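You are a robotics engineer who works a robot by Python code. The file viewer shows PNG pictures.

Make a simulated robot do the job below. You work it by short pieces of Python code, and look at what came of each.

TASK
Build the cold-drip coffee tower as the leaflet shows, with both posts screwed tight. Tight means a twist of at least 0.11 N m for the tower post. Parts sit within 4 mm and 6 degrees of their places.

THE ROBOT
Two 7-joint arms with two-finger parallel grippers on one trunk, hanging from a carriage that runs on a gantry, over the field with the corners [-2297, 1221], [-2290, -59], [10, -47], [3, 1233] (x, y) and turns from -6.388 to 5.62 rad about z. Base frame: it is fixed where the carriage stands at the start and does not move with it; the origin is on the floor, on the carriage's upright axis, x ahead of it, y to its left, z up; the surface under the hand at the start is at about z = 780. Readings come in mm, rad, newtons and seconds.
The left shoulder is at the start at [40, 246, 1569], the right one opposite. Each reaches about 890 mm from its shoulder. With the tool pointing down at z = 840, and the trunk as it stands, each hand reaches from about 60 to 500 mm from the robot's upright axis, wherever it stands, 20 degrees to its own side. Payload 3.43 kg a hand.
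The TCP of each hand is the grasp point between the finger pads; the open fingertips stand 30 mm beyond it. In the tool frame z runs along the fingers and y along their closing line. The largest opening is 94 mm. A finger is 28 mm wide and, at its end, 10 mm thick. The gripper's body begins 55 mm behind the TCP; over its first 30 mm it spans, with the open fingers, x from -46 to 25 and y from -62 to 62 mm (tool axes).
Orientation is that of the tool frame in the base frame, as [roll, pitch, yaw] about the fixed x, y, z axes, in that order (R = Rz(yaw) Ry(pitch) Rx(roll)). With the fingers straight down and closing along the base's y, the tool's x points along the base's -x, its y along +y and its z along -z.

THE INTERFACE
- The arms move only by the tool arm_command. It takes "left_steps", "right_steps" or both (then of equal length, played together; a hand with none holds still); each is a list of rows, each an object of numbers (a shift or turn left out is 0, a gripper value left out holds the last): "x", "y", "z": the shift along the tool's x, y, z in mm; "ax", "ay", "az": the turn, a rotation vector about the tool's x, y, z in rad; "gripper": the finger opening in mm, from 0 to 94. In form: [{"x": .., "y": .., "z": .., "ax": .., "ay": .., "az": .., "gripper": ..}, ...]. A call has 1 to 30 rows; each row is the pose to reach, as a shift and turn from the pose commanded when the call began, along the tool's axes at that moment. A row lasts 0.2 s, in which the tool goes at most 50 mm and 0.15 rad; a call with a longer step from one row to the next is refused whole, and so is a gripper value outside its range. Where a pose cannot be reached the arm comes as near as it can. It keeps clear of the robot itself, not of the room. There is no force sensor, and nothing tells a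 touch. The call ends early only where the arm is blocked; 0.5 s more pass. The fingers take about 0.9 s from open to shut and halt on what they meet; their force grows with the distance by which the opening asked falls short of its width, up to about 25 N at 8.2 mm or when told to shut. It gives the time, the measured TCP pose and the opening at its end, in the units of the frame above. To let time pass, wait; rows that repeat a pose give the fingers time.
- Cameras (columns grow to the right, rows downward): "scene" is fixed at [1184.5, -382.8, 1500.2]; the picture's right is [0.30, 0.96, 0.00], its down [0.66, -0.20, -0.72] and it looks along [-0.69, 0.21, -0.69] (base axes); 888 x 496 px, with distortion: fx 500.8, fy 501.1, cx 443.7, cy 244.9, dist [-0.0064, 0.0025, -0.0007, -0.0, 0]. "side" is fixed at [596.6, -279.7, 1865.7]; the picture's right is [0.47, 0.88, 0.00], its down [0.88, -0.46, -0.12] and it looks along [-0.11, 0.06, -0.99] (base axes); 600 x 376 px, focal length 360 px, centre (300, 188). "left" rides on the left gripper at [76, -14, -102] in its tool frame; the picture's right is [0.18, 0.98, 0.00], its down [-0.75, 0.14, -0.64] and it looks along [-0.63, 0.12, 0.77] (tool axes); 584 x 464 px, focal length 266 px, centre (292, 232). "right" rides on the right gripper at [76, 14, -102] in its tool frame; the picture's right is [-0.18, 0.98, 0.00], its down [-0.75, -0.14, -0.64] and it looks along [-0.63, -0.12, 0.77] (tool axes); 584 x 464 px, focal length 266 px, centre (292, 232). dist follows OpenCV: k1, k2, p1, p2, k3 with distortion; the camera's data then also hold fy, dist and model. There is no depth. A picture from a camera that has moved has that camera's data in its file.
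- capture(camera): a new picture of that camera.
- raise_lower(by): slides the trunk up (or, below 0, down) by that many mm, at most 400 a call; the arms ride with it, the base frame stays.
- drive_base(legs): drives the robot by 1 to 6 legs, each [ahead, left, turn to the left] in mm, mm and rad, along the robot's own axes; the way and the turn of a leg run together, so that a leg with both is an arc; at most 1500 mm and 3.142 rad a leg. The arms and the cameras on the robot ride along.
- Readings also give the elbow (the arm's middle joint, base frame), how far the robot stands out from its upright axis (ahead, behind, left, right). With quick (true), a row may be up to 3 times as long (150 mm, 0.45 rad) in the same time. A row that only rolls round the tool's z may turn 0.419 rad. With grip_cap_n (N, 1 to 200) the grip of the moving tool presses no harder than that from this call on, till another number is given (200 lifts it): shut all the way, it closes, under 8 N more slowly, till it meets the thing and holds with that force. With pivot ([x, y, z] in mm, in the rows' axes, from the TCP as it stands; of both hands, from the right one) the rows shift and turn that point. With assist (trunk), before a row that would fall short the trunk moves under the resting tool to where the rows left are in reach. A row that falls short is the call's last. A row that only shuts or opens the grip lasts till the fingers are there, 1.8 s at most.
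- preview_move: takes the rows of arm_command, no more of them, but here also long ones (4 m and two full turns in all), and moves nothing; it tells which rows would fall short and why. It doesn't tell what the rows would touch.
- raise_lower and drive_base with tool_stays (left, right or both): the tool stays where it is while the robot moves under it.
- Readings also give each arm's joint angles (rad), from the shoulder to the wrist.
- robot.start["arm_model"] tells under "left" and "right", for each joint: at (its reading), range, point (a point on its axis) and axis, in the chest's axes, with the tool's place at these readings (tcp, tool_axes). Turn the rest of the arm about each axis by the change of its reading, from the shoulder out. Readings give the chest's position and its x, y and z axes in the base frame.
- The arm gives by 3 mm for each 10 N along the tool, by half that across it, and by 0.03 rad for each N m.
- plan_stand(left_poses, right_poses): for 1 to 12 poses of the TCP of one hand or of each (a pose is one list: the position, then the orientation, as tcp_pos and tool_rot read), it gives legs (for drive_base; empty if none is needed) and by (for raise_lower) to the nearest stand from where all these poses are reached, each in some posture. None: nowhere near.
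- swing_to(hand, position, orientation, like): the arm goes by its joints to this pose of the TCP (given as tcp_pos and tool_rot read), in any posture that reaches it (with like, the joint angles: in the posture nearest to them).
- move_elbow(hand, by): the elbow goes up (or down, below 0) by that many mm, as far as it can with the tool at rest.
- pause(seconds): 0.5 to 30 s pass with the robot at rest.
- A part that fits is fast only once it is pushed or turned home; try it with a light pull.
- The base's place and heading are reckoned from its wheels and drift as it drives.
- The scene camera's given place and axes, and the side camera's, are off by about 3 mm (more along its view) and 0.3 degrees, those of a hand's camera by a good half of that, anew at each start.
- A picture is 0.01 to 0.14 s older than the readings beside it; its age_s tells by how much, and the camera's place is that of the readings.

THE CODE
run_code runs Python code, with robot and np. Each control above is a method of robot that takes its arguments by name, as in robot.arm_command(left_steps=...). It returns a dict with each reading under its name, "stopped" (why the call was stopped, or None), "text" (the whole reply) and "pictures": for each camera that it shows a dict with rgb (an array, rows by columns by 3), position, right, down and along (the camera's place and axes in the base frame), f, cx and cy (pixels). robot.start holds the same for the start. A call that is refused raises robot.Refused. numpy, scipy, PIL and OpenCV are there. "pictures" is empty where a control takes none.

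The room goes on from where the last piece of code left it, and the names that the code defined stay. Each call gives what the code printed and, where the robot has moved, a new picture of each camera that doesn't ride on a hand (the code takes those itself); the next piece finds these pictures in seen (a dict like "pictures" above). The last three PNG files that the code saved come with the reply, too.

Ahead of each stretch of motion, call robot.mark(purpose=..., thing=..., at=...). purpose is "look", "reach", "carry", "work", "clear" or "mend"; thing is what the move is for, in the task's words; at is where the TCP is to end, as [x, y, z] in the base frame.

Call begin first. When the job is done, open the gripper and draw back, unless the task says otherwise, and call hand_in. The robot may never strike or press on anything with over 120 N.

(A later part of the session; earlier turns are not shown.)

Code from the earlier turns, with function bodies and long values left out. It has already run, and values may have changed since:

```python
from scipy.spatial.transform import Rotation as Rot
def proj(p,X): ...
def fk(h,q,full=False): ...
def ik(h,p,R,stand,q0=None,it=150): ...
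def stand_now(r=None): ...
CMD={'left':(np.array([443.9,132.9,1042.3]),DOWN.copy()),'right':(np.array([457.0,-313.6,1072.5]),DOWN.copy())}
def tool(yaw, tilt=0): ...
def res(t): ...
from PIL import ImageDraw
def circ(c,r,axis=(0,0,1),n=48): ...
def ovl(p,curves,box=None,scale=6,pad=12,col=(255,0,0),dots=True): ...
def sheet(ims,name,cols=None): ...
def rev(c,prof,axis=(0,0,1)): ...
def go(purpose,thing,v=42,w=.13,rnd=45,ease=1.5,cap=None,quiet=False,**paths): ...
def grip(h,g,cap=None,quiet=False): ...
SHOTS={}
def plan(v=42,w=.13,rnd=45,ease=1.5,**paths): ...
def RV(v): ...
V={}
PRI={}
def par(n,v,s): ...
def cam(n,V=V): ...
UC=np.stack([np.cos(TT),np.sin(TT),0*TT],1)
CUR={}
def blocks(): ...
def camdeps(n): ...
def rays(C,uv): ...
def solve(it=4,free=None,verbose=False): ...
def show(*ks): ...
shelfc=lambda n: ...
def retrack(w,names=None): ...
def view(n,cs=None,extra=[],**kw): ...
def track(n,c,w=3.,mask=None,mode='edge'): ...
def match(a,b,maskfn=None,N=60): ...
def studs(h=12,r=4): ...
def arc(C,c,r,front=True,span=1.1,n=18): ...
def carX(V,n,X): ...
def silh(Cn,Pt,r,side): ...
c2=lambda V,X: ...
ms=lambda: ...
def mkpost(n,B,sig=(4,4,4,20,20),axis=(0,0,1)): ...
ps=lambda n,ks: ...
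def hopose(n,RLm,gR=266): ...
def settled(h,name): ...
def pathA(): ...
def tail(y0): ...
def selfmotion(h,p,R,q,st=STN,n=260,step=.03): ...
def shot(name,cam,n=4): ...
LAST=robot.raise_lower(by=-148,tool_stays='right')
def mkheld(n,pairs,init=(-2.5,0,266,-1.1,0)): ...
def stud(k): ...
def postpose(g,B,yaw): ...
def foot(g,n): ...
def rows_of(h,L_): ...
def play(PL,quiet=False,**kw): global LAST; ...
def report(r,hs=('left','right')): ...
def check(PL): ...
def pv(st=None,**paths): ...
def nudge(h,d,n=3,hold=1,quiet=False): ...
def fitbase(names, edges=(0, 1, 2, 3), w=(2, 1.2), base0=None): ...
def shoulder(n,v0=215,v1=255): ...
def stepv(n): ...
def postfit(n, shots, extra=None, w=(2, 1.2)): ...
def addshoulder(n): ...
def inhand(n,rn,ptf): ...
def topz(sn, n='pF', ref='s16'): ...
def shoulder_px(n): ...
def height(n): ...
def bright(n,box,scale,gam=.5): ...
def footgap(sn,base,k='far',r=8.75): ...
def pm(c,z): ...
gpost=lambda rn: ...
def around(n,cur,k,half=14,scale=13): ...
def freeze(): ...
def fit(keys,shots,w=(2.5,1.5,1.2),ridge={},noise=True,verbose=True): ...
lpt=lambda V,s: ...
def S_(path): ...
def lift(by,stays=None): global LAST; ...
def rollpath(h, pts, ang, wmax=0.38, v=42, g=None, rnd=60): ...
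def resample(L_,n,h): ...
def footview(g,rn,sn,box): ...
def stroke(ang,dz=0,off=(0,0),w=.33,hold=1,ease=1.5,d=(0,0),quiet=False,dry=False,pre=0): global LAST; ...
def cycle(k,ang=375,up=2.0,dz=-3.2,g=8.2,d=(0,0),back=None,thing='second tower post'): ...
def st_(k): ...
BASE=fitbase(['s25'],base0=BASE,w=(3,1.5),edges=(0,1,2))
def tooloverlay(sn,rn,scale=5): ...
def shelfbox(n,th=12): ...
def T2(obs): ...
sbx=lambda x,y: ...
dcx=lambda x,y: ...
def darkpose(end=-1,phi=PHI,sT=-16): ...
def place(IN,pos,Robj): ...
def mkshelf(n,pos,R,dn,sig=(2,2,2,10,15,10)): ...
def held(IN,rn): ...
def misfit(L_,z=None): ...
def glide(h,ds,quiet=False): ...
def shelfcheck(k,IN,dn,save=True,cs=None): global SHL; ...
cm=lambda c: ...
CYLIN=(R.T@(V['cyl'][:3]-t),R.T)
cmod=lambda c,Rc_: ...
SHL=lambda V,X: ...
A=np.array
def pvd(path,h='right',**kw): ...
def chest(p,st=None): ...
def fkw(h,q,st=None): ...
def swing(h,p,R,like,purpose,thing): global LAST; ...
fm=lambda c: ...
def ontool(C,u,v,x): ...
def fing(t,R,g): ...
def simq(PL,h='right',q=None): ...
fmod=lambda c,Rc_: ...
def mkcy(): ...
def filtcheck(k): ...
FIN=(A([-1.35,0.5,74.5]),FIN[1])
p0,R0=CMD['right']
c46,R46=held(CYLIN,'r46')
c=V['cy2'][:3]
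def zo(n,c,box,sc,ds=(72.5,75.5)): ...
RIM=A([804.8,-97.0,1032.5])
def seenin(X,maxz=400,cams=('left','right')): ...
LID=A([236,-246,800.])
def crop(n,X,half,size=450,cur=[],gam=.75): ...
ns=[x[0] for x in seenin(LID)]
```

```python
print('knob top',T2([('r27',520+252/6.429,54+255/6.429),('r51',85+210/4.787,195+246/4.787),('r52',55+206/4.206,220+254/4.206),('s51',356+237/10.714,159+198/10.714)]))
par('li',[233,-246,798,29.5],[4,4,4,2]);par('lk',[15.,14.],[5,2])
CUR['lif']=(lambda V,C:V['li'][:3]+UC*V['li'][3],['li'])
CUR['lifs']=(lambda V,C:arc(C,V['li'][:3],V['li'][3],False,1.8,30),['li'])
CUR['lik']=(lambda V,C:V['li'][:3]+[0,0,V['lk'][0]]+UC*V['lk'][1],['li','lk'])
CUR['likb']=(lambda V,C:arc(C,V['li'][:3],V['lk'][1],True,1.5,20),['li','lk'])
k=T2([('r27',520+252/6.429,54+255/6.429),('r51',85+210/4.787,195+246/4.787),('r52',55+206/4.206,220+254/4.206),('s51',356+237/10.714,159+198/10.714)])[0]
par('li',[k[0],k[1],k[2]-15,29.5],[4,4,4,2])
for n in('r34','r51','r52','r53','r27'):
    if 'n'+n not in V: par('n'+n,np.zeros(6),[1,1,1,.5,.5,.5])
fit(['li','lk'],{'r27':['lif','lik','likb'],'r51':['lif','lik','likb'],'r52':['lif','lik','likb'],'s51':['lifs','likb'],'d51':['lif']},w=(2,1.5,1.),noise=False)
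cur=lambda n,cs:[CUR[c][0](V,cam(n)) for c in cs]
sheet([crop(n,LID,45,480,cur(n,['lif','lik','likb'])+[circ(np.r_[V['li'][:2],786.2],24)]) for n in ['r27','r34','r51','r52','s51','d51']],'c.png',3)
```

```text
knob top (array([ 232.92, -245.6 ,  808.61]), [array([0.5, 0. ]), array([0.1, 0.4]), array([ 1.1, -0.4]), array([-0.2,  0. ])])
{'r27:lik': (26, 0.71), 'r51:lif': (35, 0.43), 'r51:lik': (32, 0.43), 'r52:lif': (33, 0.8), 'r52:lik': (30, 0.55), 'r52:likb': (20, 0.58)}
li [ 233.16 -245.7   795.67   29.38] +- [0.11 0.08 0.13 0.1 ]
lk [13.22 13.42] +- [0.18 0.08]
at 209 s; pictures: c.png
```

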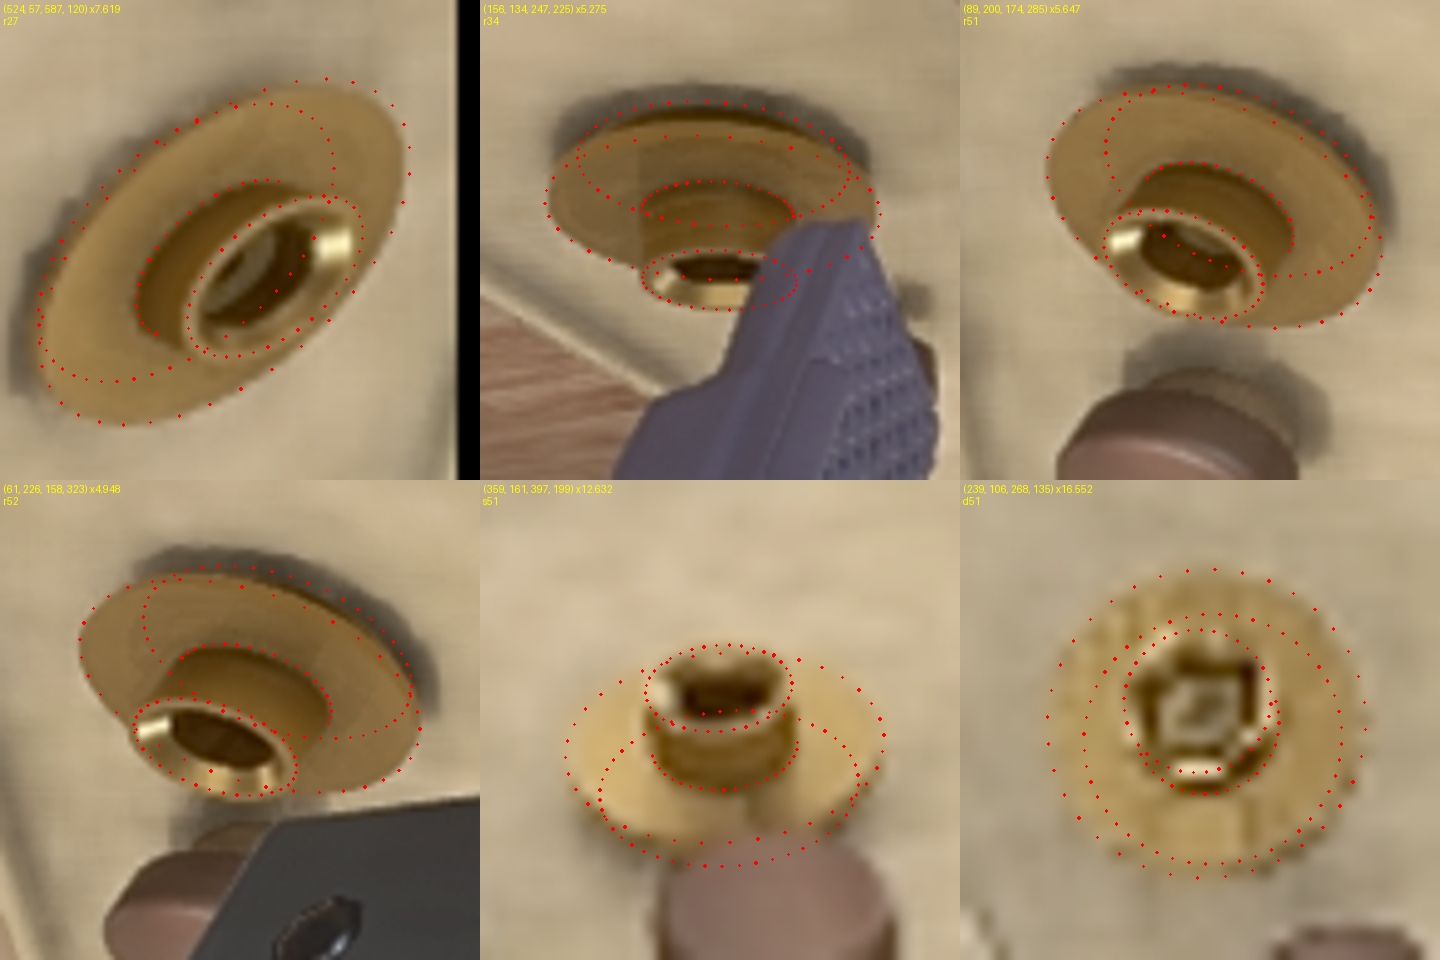

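```python
LID=A([233.2,-245.7,795.7])
def simpath(path,start=None,q=None,every=2,h='right',stand=None,show=True,**kw):
    keep=CMD[h]
    if start is not None:CMD[h]=start
    PL=plan(**{**dict(v=45,rnd=60),**kw},**{h:path});CMD[h]=keep
    q=A(LAST[h+'_joint angles']) if q is None else A(q);st=stand or stand_now();out=[]
    prev=start or keep
    for p,R,g in PL[h]:
        for u in(.25,.5,.75,1):
            Ru=RV(u*Rot.from_matrix(R@prev[1].T).as_rotvec())@prev[1]
            q,e1,e2,pts=ik(h,prev[0]+(p-prev[0])*u,Ru,st,q0=q)
        prev=(p,R);out.append((p,q.copy(),fk(h,q,True)[2][3],e1))
    if show:
        for p,q_,e,e1 in out[::-1][::every][::-1]:print('  ',p.round(),q_,e.round(),round(e1,1))
    return PL,q
for yaw in(30,0):
    path=[(A([795,-175,1105.]),tool(30),45),(A([660,-230,1040.]),tool(30),45),(A([300,-246,905.]),tool(yaw),45),(LID+[0,0,75],tool(yaw),45),(LID+[0,0,32],tool(yaw),45)]
    PL,q=simpath(path,every=3);print(yaw,res(check(PL)[1]))
    back=[(LID+[5,0,80],tool(yaw)),(A([500,-240,930.]),tool(yaw)),(A([780,-200,1085.]),tool(30)),(RIM+[0,-12,55],tool(30)),(RIM+[0,0,35],tool(30))]
    simpath(back,start=path[-1][:2],q=q,every=3)
```

```text
[ 767. -184. 1091.] [ 0.69  1.27 -0.8   1.04 -1.38 -0.16  1.56] [ 135. -563.  -80.] 0.0
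   [ 655. -226. 1039.] [ 0.25  1.59 -0.91  1.61 -0.91 -0.01  1.92] [  63. -585.  -14.] 0.0
   [ 534. -236.  993.] [ 0.1   1.66 -1.1   1.92 -0.58 -0.21  2.08] [  54. -586.    2.] 0.0
   [ 412. -241.  947.] [-0.04  1.55 -1.25  2.06 -0.32 -0.49  2.05] [  48. -584.  -37.] 0.0
   [ 290. -246.  899.] [-0.18  1.31 -1.39  2.05  0.01 -0.73  1.84] [  24. -566. -116.] 0.0
   [ 233. -246.  828.] [-0.22  1.05 -1.44  1.8   0.15 -0.73  1.73] [   1. -526. -190.] 0.0
30 ok
   [ 300. -244.  888.] [-0.17  1.3  -1.38  2.   -0.02 -0.7   1.86] [  25. -564. -121.] 0.0
   [ 428. -242.  915.] [-0.02  1.47 -1.25  1.93 -0.33 -0.45  2.01] [  48. -580.  -64.] 0.0
   [ 551. -233.  958.] [ 0.13  1.54 -1.11  1.77 -0.6  -0.2   2.02] [  59. -584.  -35.] 0.0
   [ 666. -216. 1022.] [ 0.32  1.5  -0.94  1.52 -0.95 -0.03  1.88] [  72. -583.  -39.] 0.0
   [ 776. -185. 1081.] [ 0.75  1.23 -0.86  0.95 -1.36 -0.15  1.51] [ 146. -558.  -84.] 0.0
   [ 805.  -97. 1068.] [ 1.03  0.93 -0.97  0.52 -1.37 -0.29  1.37] [ 241. -502.  -99.] 0.1
   [ 767. -184. 1091.] [ 0.69  1.27 -0.8   1.04 -1.38 -0.16  1.56] [ 135. -563.  -80.] 0.0
   [ 655. -226. 1039.] [ 0.25  1.59 -0.91  1.61 -0.91 -0.01  1.95] [  63. -585.  -14.] 0.0
   [ 534. -236.  993.] [ 0.1   1.66 -1.1   1.92 -0.58 -0.21  2.26] [  54. -586.    2.] 0.0
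   [ 412. -241.  947.] [-0.03  1.55 -1.26  2.06 -0.32 -0.49  2.41] [  48. -584.  -37.] 0.0
   [ 290. -246.  899.] [-0.18  1.31 -1.39  2.05  0.01 -0.73  2.36] [  24. -566. -116.] 0.0
   [ 233. -246.  828.] [-0.22  1.05 -1.44  1.8   0.15 -0.73  2.26] [   1. -526. -190.] 0.0
0 ok
   [ 300. -244.  888.] [-0.17  1.3  -1.38  2.   -0.02 -0.7   2.38] [  25. -564. -121.] 0.0
   [ 428. -242.  915.] [-0.02  1.47 -1.25  1.93 -0.33 -0.45  2.54] [  48. -580.  -64.] 0.0
   [ 551. -233.  958.] [ 0.13  1.54 -1.11  1.77 -0.6  -0.2   2.44] [  59. -584.  -35.] 0.0
   [ 666. -216. 1022.] [ 0.33  1.5  -0.95  1.52 -0.95 -0.03  2.09] [  73. -583.  -39.] 0.0
   [ 776. -185. 1081.] [ 0.76  1.24 -0.88  0.96 -1.36 -0.14  1.53] [ 146. -558.  -83.] 0.0
   [ 805.  -97. 1068.] [ 1.04  0.93 -0.99  0.53 -1.37 -0.27  1.37] [ 241. -503.  -99.] 0.1
at 209 s; pictures: scene, side
```

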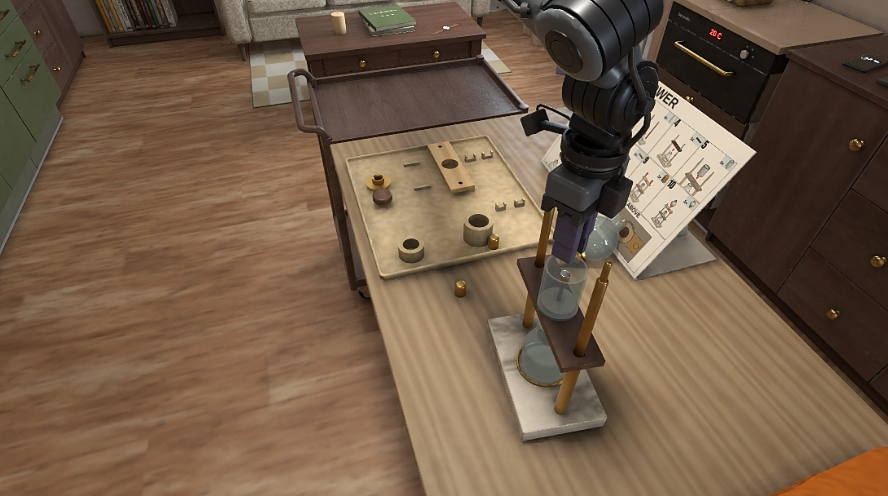

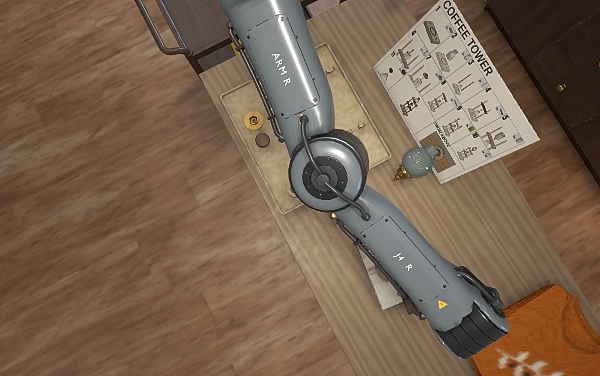

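```python
go('reach','brass lid',v=46,rnd=60,right=[(A([795,-175,1105.]),tool(30),45),(A([660,-230,1040.]),tool(30),45),(A([290,-246,905.]),tool(30),45),(LID+[0,0,85],tool(30),45),(LID+[0,0,32.3],tool(30),45)])
t,R=settled('right','r61');shot('s61','scene')
par('nr61',np.zeros(6),[1,1,1,.5,.5,.5])
CUR['lifn']=(lambda V,C:arc(C,V['li'][:3],V['li'][3],True,1.3,24),['li'])
fit([],{'r61':['lifn','lik','likb']},w=(3,2,1.));t,R=cam('r61')['tcp'];print(V['nr61'],'flange in tool',R.T@(V['li'][:3]-t))
sheet([view('r61',['lif','lik','likb'],box=(190,90,410,290),scale=4.2)],'c.png')
```

```text
right tcp [ 233.7 -246.7  827.6] err [ 0.5 -1.  -0.4] rot [-3. -2. -1.] grip 44.9 q [-0.26  1.06 -1.4   1.81  0.15 -0.74  1.72] chest 1494.3 t 213.0
r61 unsettled reading [1.54 2.34 0.93]
r61 tcp [ 235.24 -244.36  828.53] err [2.04 1.34 0.53] rot [-3.05 -2.83 -0.79]
{'r61:lifn': (19, 0.55), 'r61:likb': (13, 0.53)}
[-1.56 -1.2   1.95 -0.01  0.02  0.  ] flange in tool [ 0.55  0.28 34.81]
at 213 s; pictures: scene, side, c.png
```

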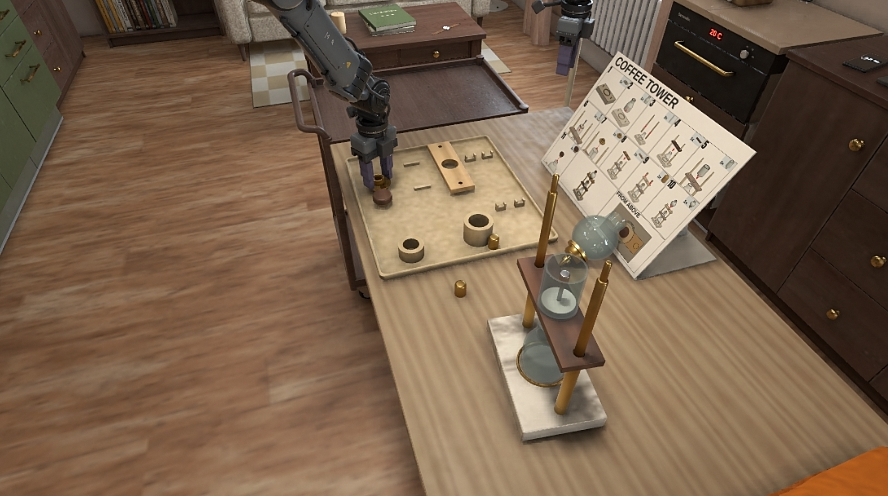

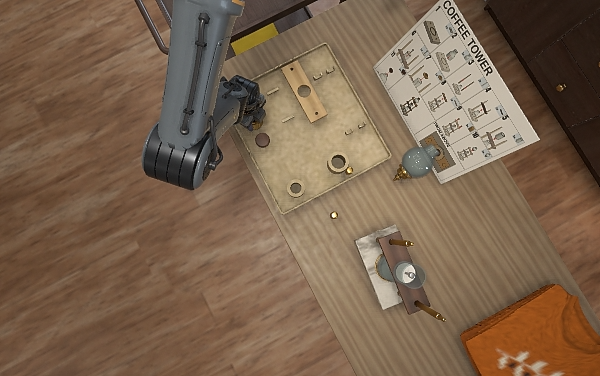

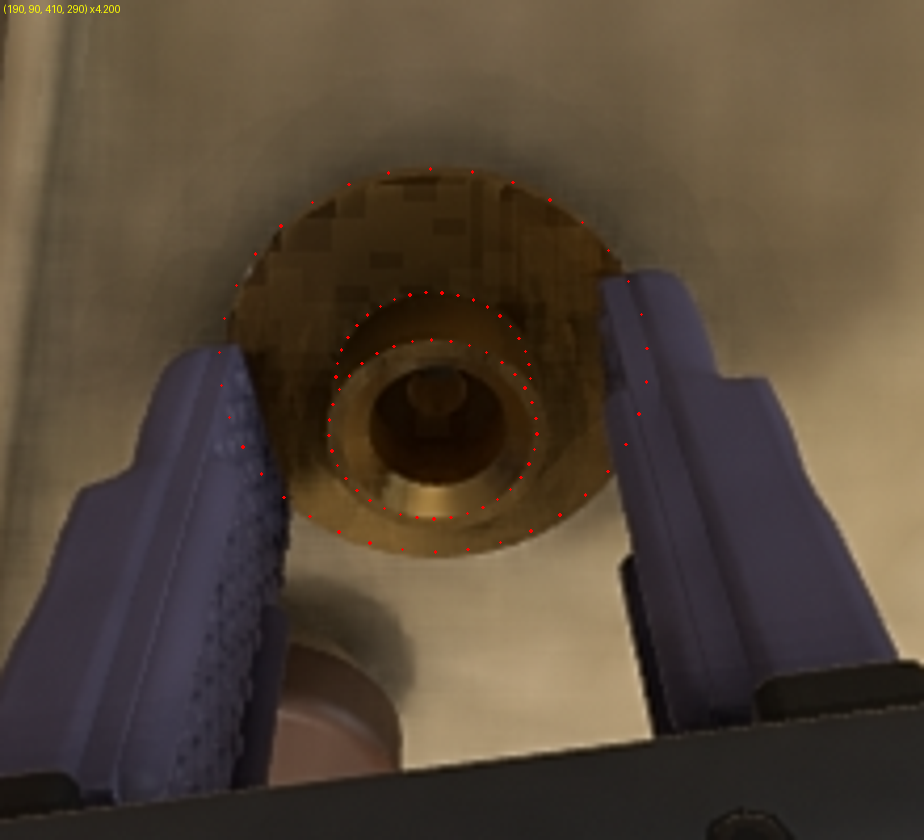

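```python
grip('right',0)
assert 22<LAST['right_gripper_width']<29
go('carry','brass lid',v=42,rnd=60,right=[(LID+[3,0,95],tool(30)),(A([500,-240,940.]),tool(30)),(A([785,-205,1095.]),tool(30)),(RIM+[-1,-14,62],tool(30)),(RIM+[-0.3,0,50],tool(30))])
t,R=settled('right','r62');shot('s62','scene')
LIN=(A([0.5,0.2,33.8]),FIN[1])
c,Rc_=held(LIN,'r62');print('flange top',c)
lmod=lambda c,Rc_:rev(c,[(0,29.2),(-3,29.2),(-9.5,24),(13.2,13.4)],Rc_[:,2])
sheet([ovl(cam('r62'),lmod(c,Rc_)+[circ(RIM,28.1)],box=(200,80,400,270),scale=4.6),ovl(cam('s62'),[arc(cam('s62'),c+[0,0,z],r,True,1.6) for z,r in((0,29.2),(-3,29.2),(-9.5,24))]+[arc(cam('s62'),RIM,28.1,True,1.6)],scale=880,pad=14)],'c.png')
```

```text
right tcp [ 233.4 -247.   827.6] err [ 0.2 -1.3 -0.4] rot [-3. -2. -1.] grip 27.0 q [-0.26  1.06 -1.4   1.81  0.15 -0.73  1.72] chest 1494.3 t 213.9
right tcp [ 805.5  -98.  1082.1] err [ 1.  -1.  -0.4] rot [-5. -2. -1.] grip 26.9 q [ 1.01  0.95 -0.87  0.55 -1.41 -0.36  1.36] chest 1496.0 t 218.4
r62 tcp [ 805.77  -97.8  1082.59] err [ 1.27 -0.8   0.09] rot [-3.83 -1.12 -0.18]
flange top [ 805.28  -98.   1048.79]
at 218 s; pictures: scene, side, c.png
```

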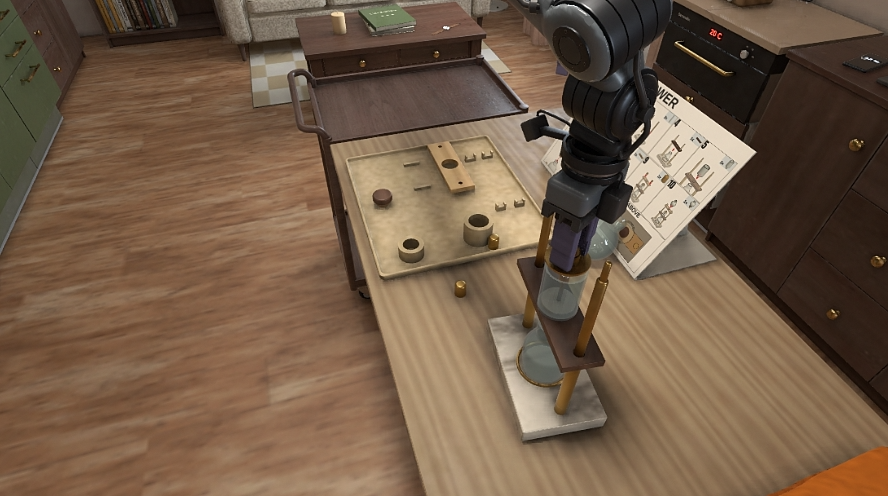

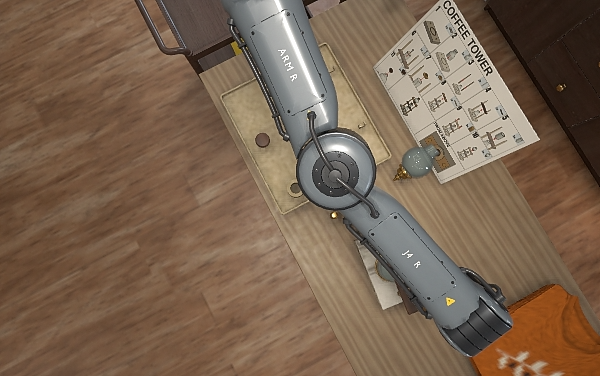

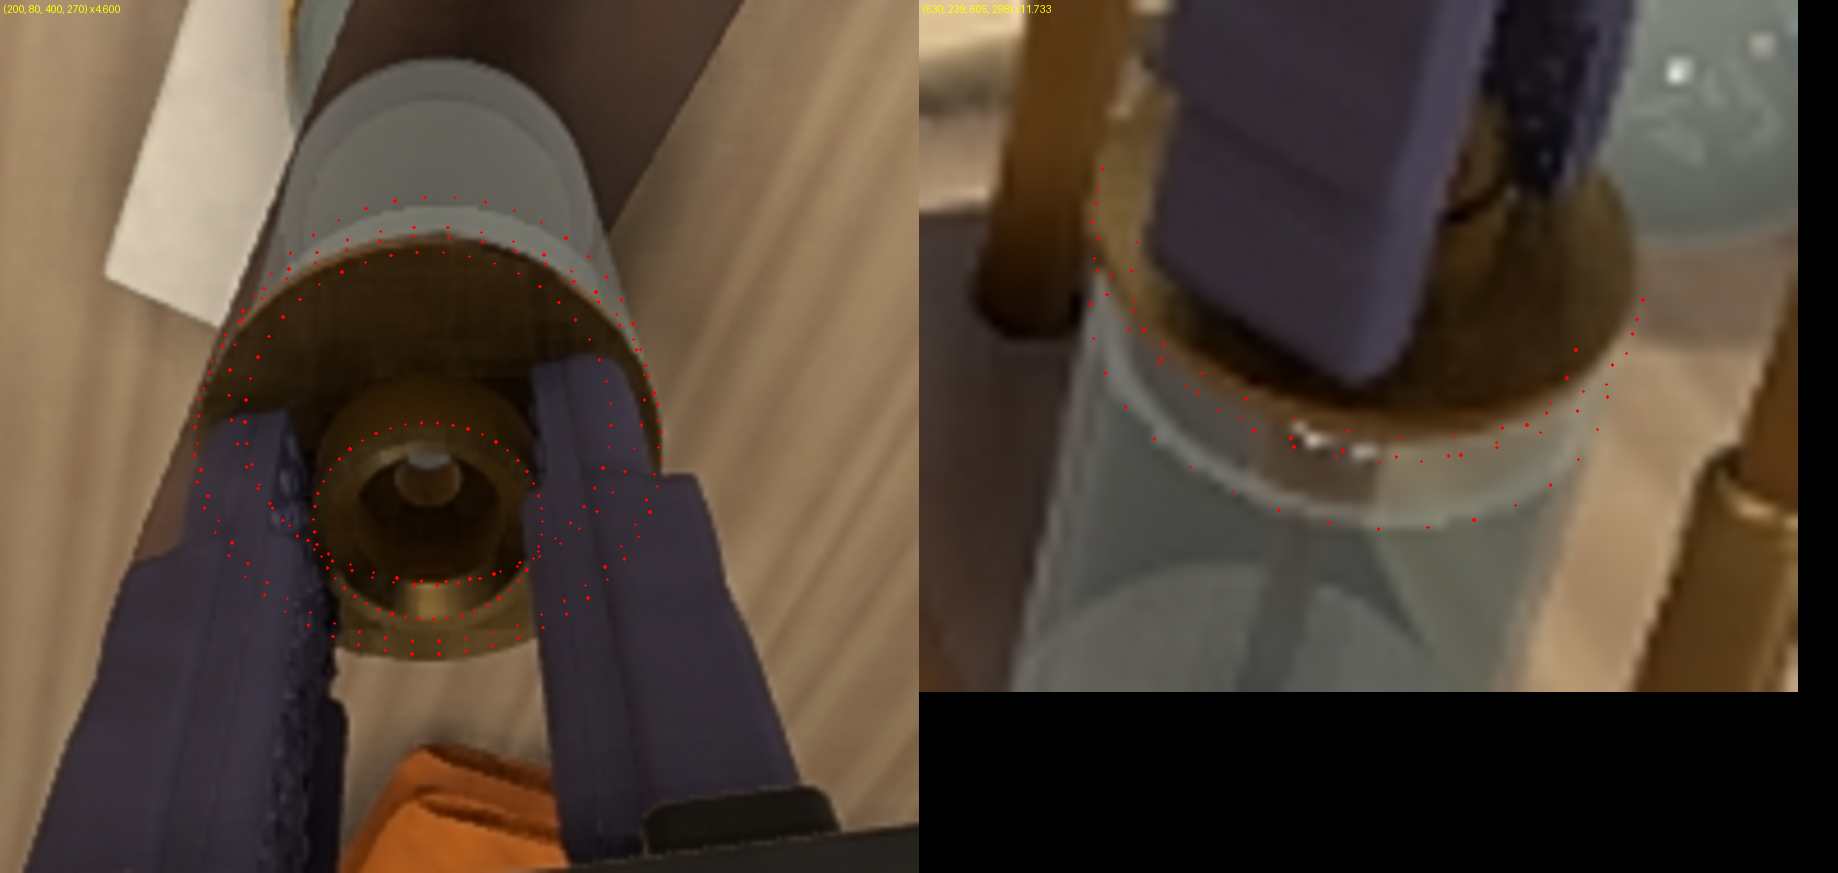

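```python
CUR['lifb']=(lambda V,C:arc(C,V['li'][:3]-[0,0,2.5],V['li'][3],True,1.35,26),['li'])
CUR['liff']=(lambda V,C:arc(C,V['li'][:3],V['li'][3],False,.35,8),['li'])
CUR['lifr']=(lambda V,C:arc(C,V['li'][:3],V['li'][3],True,2.3,40)[-11:],['li'])
CUR['lifl']=(lambda V,C:arc(C,V['li'][:3],V['li'][3],True,2.3,40)[:11],['li'])
CUR['likf']=(lambda V,C:arc(C,V['li'][:3]+[0,0,V['lk'][0]],V['lk'][1],False,.8,12),['li','lk'])
CUR['cy2m']=(lambda V,C:arc(C,V['cy2'][:3],V['cy2'][3],True,1.0,24),['cy2'])
def lidcheck(k):
    c,Rc_=held(LIN,'r'+k);par('li',np.r_[c,29.2],[1.5,1.5,1.5,.3]);par('cy2',np.r_[RIM,28.05,25,75.5],[.4,.4,.4,.03,.02,1])
    if 'nr'+k not in V: par('nr'+k,np.zeros(6),[1,1,1,.5,.5,.5])
    fit(['li','cy2'],{'r'+k:['lifb','liff','likf','cy2m','cy2l','cy2r'],'s'+k:['lifb','lifr','lifl','cy2m','cy2l','cy2r']},w=(2.,1.3,1.))
    print('flange top - rim',V['li'][:3]-V['cy2'][:3],V['nr'+k]);t,R=cam('r'+k)['tcp'];print('flange in tool',R.T@(V['li'][:3]-t))
    sheet([view('r'+k,['lifb','liff','likf','cy2m','cy2l','cy2r'],box=(200,80,400,270),scale=4.6),view('s'+k,['lifb','lifr','lifl','cy2m'],scale=880,pad=14)],'c.png')
lidcheck('62')
```

```text
{'r62:lifb': (19, 0.57), 'r62:liff': (8, 0.75), 'r62:likf': (8, 0.82), 'r62:cy2m': (20, 0.53), 'r62:cy2l': (7, 0.88)}
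li [ 804.55  -98.73 1049.95   29.18] +- [0.23 0.19 0.31 0.07]
cy2 [ 804.73  -96.85 1032.75   28.07   25.     75.5 ] +- [0.23 0.18 0.29 0.03 0.02 1.  ]
flange top - rim [-0.18 -1.88 17.2 ] [-0.45  0.19 -0.99  0.1  -0.04  0.  ]
flange in tool [ 1.2  -0.47 31.65]
at 218 s; pictures: c.png
```

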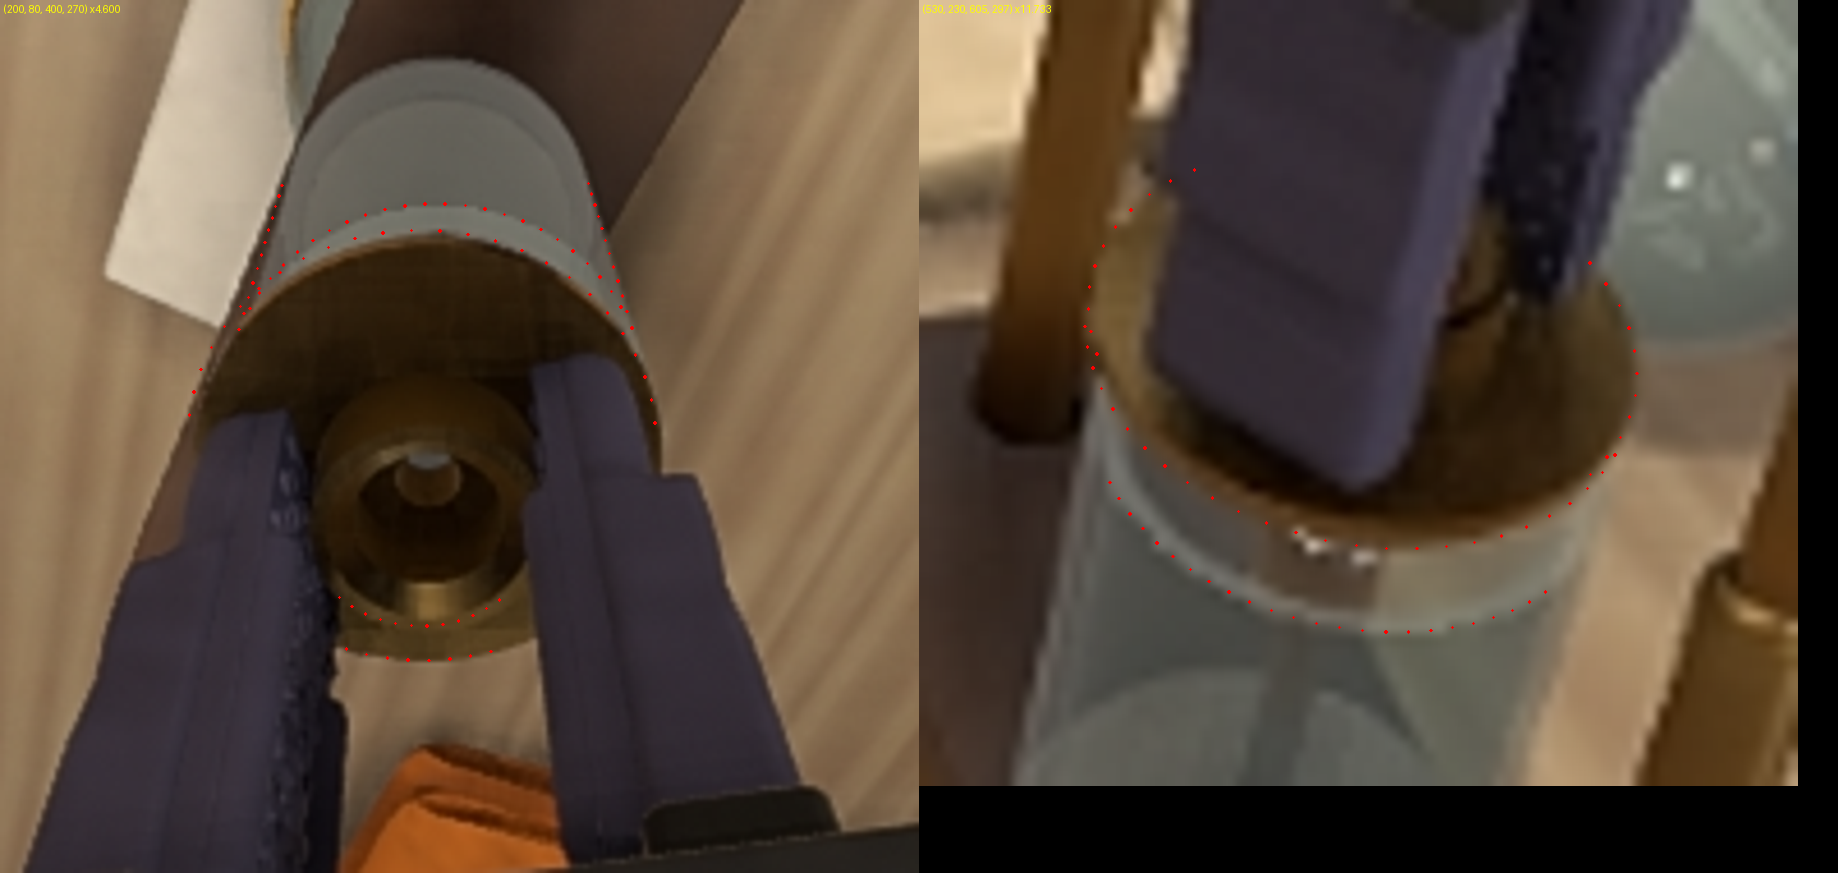

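```python
LIN=(A([1.1,-0.4,32.]),FIN[1])
robot.mark(purpose='carry',thing='brass lid',at=[805.,-96.,1068.])
glide('right',[(0.1,0.9,-2),(0.2,1.5,-4.5),(0.2,1.5,-6)])
t,R=settled('right','r63');shot('s63','scene');lidcheck('63')
```

```text
right tcp [ 805.9  -96.1 1076.2] err [ 1.2 -0.6 -0.3] rot [-3. -2. -1.] grip 26.9 q [ 1.01  0.94 -0.87  0.54 -1.4  -0.35  1.35] chest 1495.9 t 219.3
r63 tcp [ 805.68  -96.16 1076.39] err [ 0.98 -0.66 -0.11] rot [-2.63 -2.12 -0.82]
{'r63:lifb': (21, 0.66), 'r63:likf': (9, 0.53), 'r63:cy2m': (15, 0.55), 'r63:cy2l': (9, 0.49)}
li [ 804.32  -97.07 1043.93   29.08] +- [0.23 0.18 0.31 0.07]
cy2 [ 804.85  -97.02 1032.94   28.08   25.     75.5 ] +- [0.23 0.18 0.29 0.03 0.02 1.  ]
flange top - rim [-0.54 -0.05 10.99] [-0.24  0.43 -1.91  0.   -0.21 -0.  ]
flange in tool [ 1.67 -0.5  30.56]
at 219 s; pictures: scene, side, c.png
```

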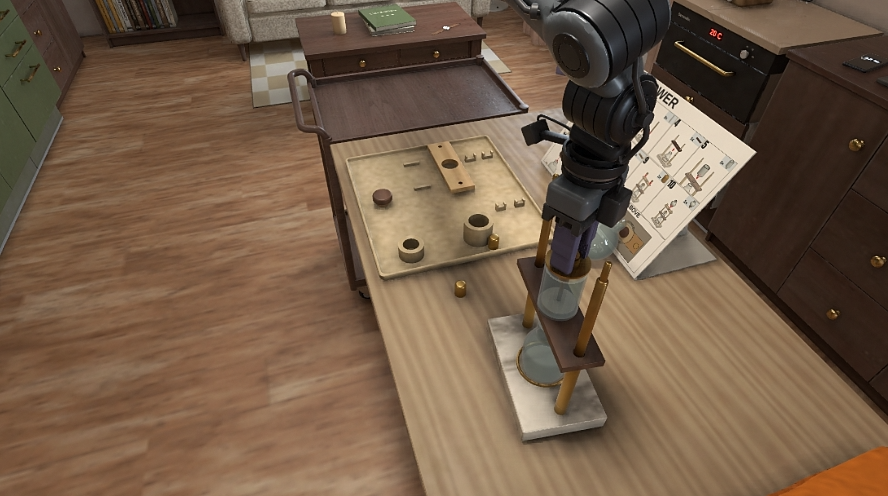

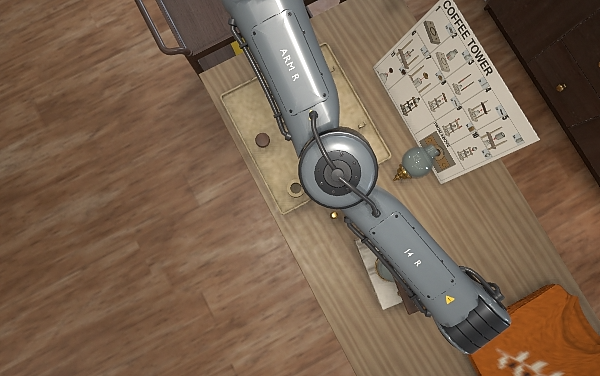

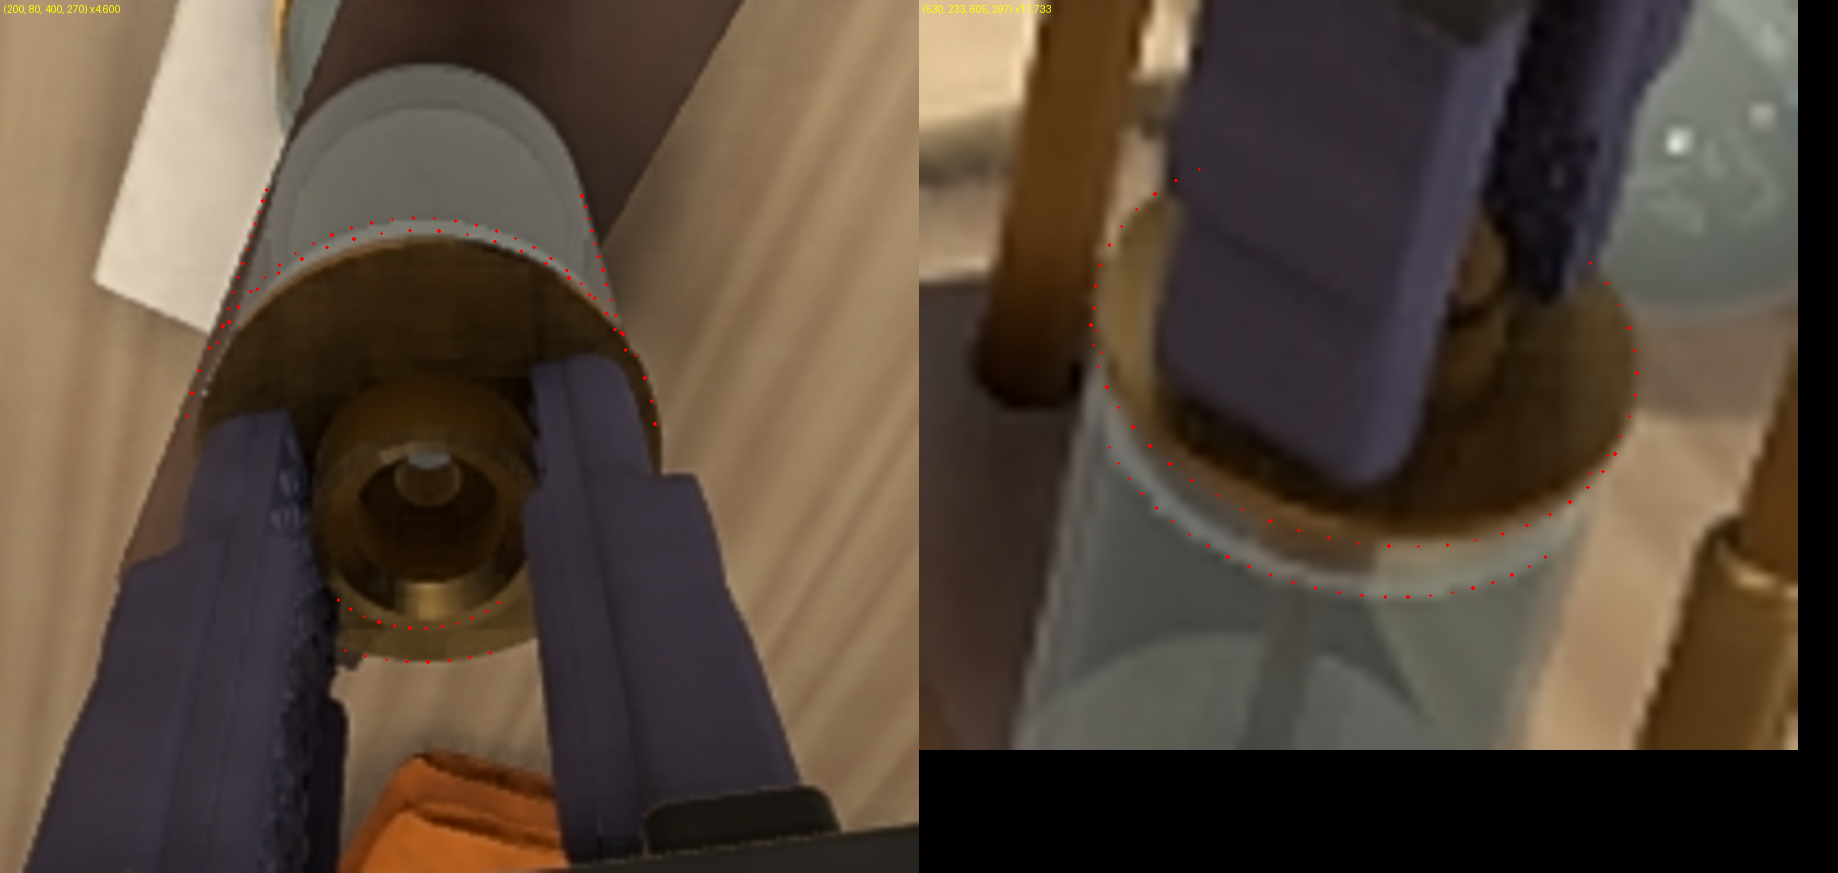

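```python
glide('right',[(0.2,0,-2.5),(0.2,0,-5.5),(0.2,0,-8),(0.2,0,-9.8)])
t,R=settled('right','r64');shot('s64','scene')
c,Rc_=held(LIN,'r64');print('flange top by hand',c)
sheet([crop('r64',RIM,50,850),crop('s64',RIM,50,850,[arc(cam('s64'),RIM,29.1,True,1.6,9)])],'c.png')
```

```text
right tcp [ 804.6  -95.9 1067.9] err [-0.3 -0.4  1.2] rot [-3. -2. -1.] grip 26.9 q [ 1.    0.92 -0.88  0.51 -1.38 -0.35  1.33] chest 1496.0 t 220.6
r64 tcp [ 805.17  -95.63 1067.58] err [ 0.27 -0.13  0.88] rot [-3.35 -1.89 -0.43]
flange top by hand [ 804.47  -96.63 1035.58]
at 221 s; pictures: scene, side, c.png
```

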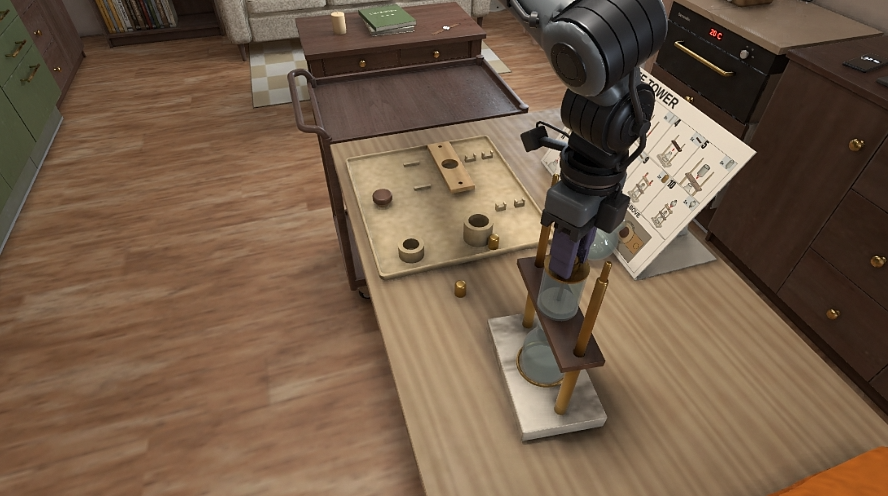

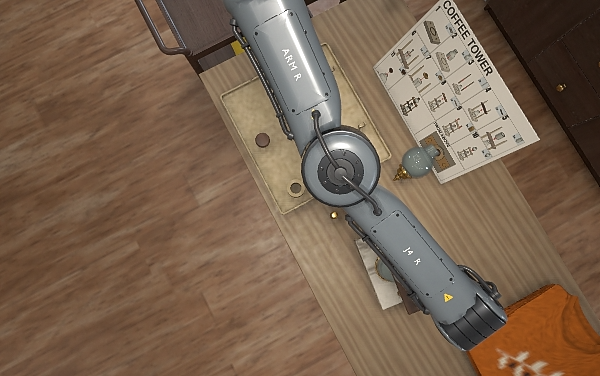

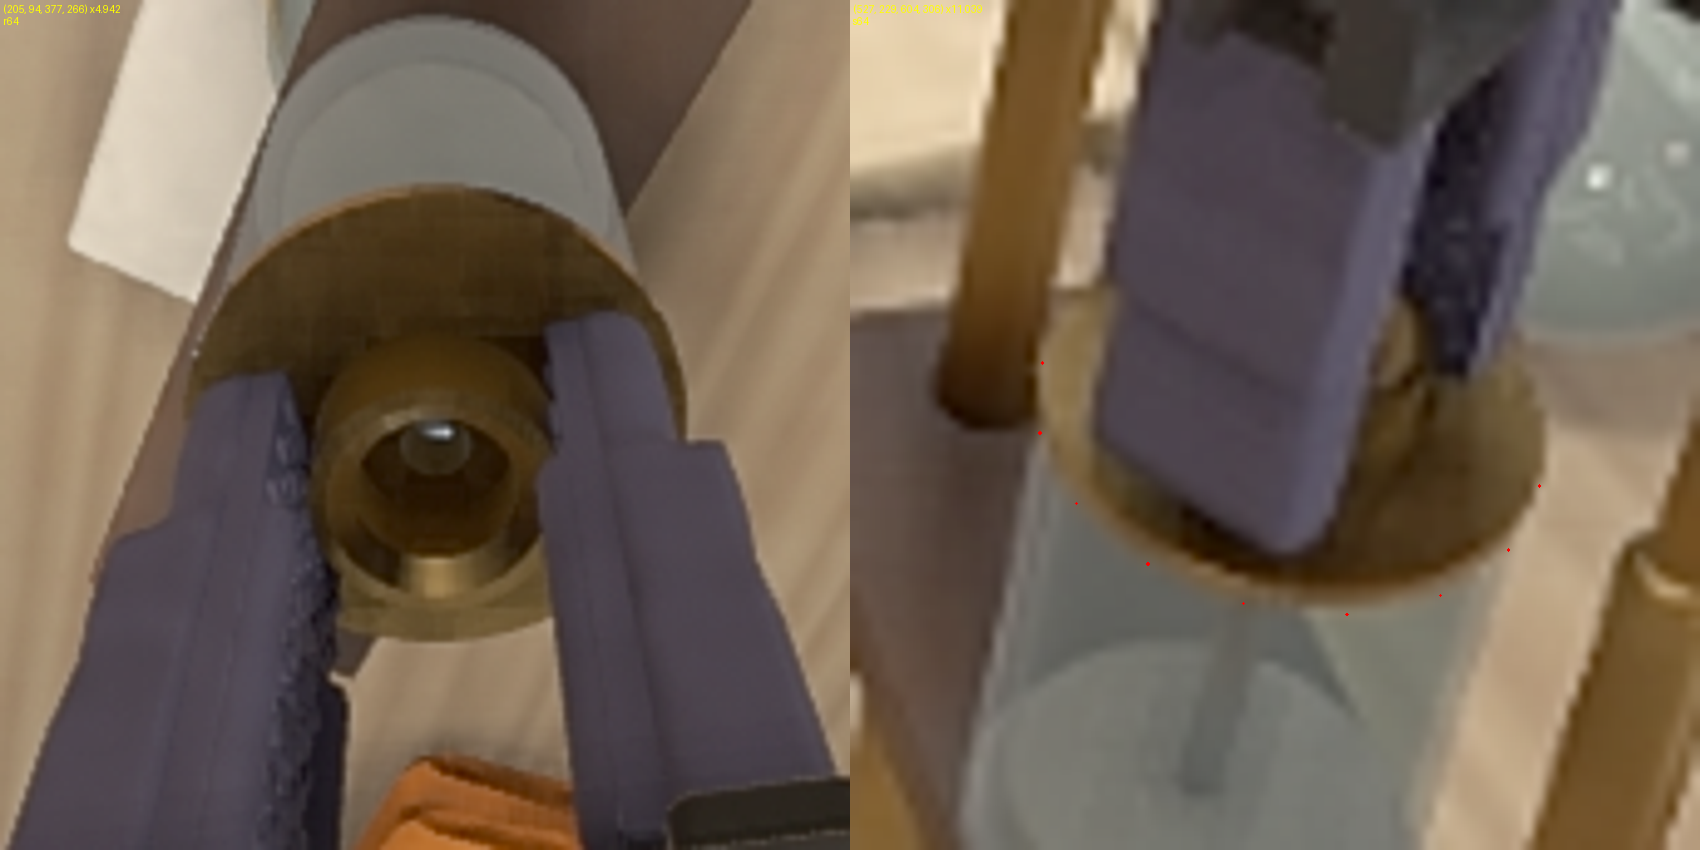

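```python
robot.mark(purpose='work',thing='brass lid',at=[805.,-96.,1066.])
glide('right',[(0,0,-1.3),(0,0,-2.6)])
t,R=settled('right','r65');shot('s65','scene')
LS=V['light'][:3].copy();print(V['light'])
g0=LS+[0,0,15.5];Rg=tool(0.35)
path=[(A([805,-96,1100.]),tool(30),70),(A([795,-180,1108.]),tool(30),70),(A([660,-220,1040.]),tool(20),70),(A([270,-90,900.]),Rg,70),(g0+[0,0,60],Rg,70),(g0,Rg,70)]
PL,q=simpath(path,every=3);print(res(check(PL)[1]))
Rt=tool(-6.47);TS=A([804.8,-96.6,1105.7+15.5])
back=[(g0+[0,0,70],Rg),(A([480,-150,1000.]),Rg),(A([600,-170,1150.]),Rt),(TS+[-60,-20,55],Rt),(TS+[0,0,50],Rt),(TS,Rt)]
simpath(back,start=path[-1][:2],q=q,every=2)
sheet([crop('s65',RIM,50,600,[arc(cam('s65'),RIM,29.1,True,1.6,9)]),crop('d64',LS,130,600,fing(g0,Rg,70)) if 'd64' in SHOTS else crop('d51',LS,130,600,fing(g0,Rg,70)),crop('s65',LS,130,600,fing(g0,Rg,70)[::3])],'c.png')
```

```text
right tcp [ 805.   -95.8 1067.8] err [ 0.1 -0.3  3.7] rot [-3. -2. -1.] grip 26.9 q [ 1.    0.92 -0.88  0.51 -1.38 -0.35  1.33] chest 1496.1 t 221.4
r65 tcp [ 805.55  -95.57 1067.46] err [ 0.65 -0.07  3.36] rot [-2.87 -1.4  -0.81]
[224.54 -67.77 805.67   6.09]
   [ 802. -125. 1102.] [ 1.02  1.07 -0.99  0.72 -1.43 -0.23  1.46] [ 208. -530.  -83.] 0.0
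   [ 722. -202. 1071.] [ 0.56  1.43 -0.92  1.33 -1.19 -0.03  1.84] [  94. -578.  -51.] 0.0
   [ 607. -202. 1021.] [ 0.33  1.58 -1.06  1.75 -0.85 -0.12  2.25] [  63. -585.  -19.] 0.0
   [ 492. -164.  980.] [ 0.25  1.49 -1.14  1.99 -0.75 -0.4   2.52] [  67. -581.  -52.] 0.0
   [ 378. -126.  939.] [ 0.18  1.26 -1.21  2.08 -0.71 -0.71  2.71] [  74. -560. -126.] 0.0
   [264. -86. 897.] [ 0.1   0.97 -1.3   2.02 -0.63 -0.99  2.79] [  71. -508. -215.] 0.0
   [225. -68. 821.] [ 0.12  0.77 -1.43  1.74 -0.38 -0.96  2.63] [  76. -459. -263.] 0.0
ok
   [230. -69. 877.] [ 0.09  0.85 -1.34  1.94 -0.56 -1.05  2.75] [  70. -482. -244.] 0.0
   [297. -91. 922.] [ 0.11  1.05 -1.22  2.08 -0.76 -0.94  2.88] [  72. -526. -191.] 0.0
   [ 372. -115.  954.] [ 0.16  1.25 -1.14  2.12 -0.81 -0.74  2.87] [  74. -559. -129.] 0.0
   [ 446. -139.  987.] [ 0.2   1.43 -1.08  2.1  -0.82 -0.53  2.83] [  69. -578.  -70.] 0.0
   [ 511. -155. 1039.] [ 0.27  1.59 -1.01  2.09 -0.89 -0.32  2.84] [  61. -585.  -15.] 0.0
   [ 564. -164. 1105.] [ 0.36  1.71 -0.92  2.06 -1.02 -0.13  2.87] [  50. -585.   28.] 0.0
   [ 631. -158. 1153.] [ 0.44  1.66 -0.76  1.88 -1.24 -0.02  2.78] [  57. -586.   17.] 0.0
   [ 709. -130. 1170.] [ 1.18  1.43 -1.3   1.5  -1.45 -0.05  2.6 ] [ 114. -577.  -22.] 0.0
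   [ 789. -102. 1171.] [ 1.43  1.17 -1.55  0.99 -1.45  0.02  2.36] [ 199. -546.  -22.] 0.0
   [ 805.  -97. 1121.] [ 1.35  1.06 -1.59  0.79 -1.34  0.07  2.28] [ 228. -526.  -44.] 0.0
at 221 s; pictures: scene, side, c.png
```

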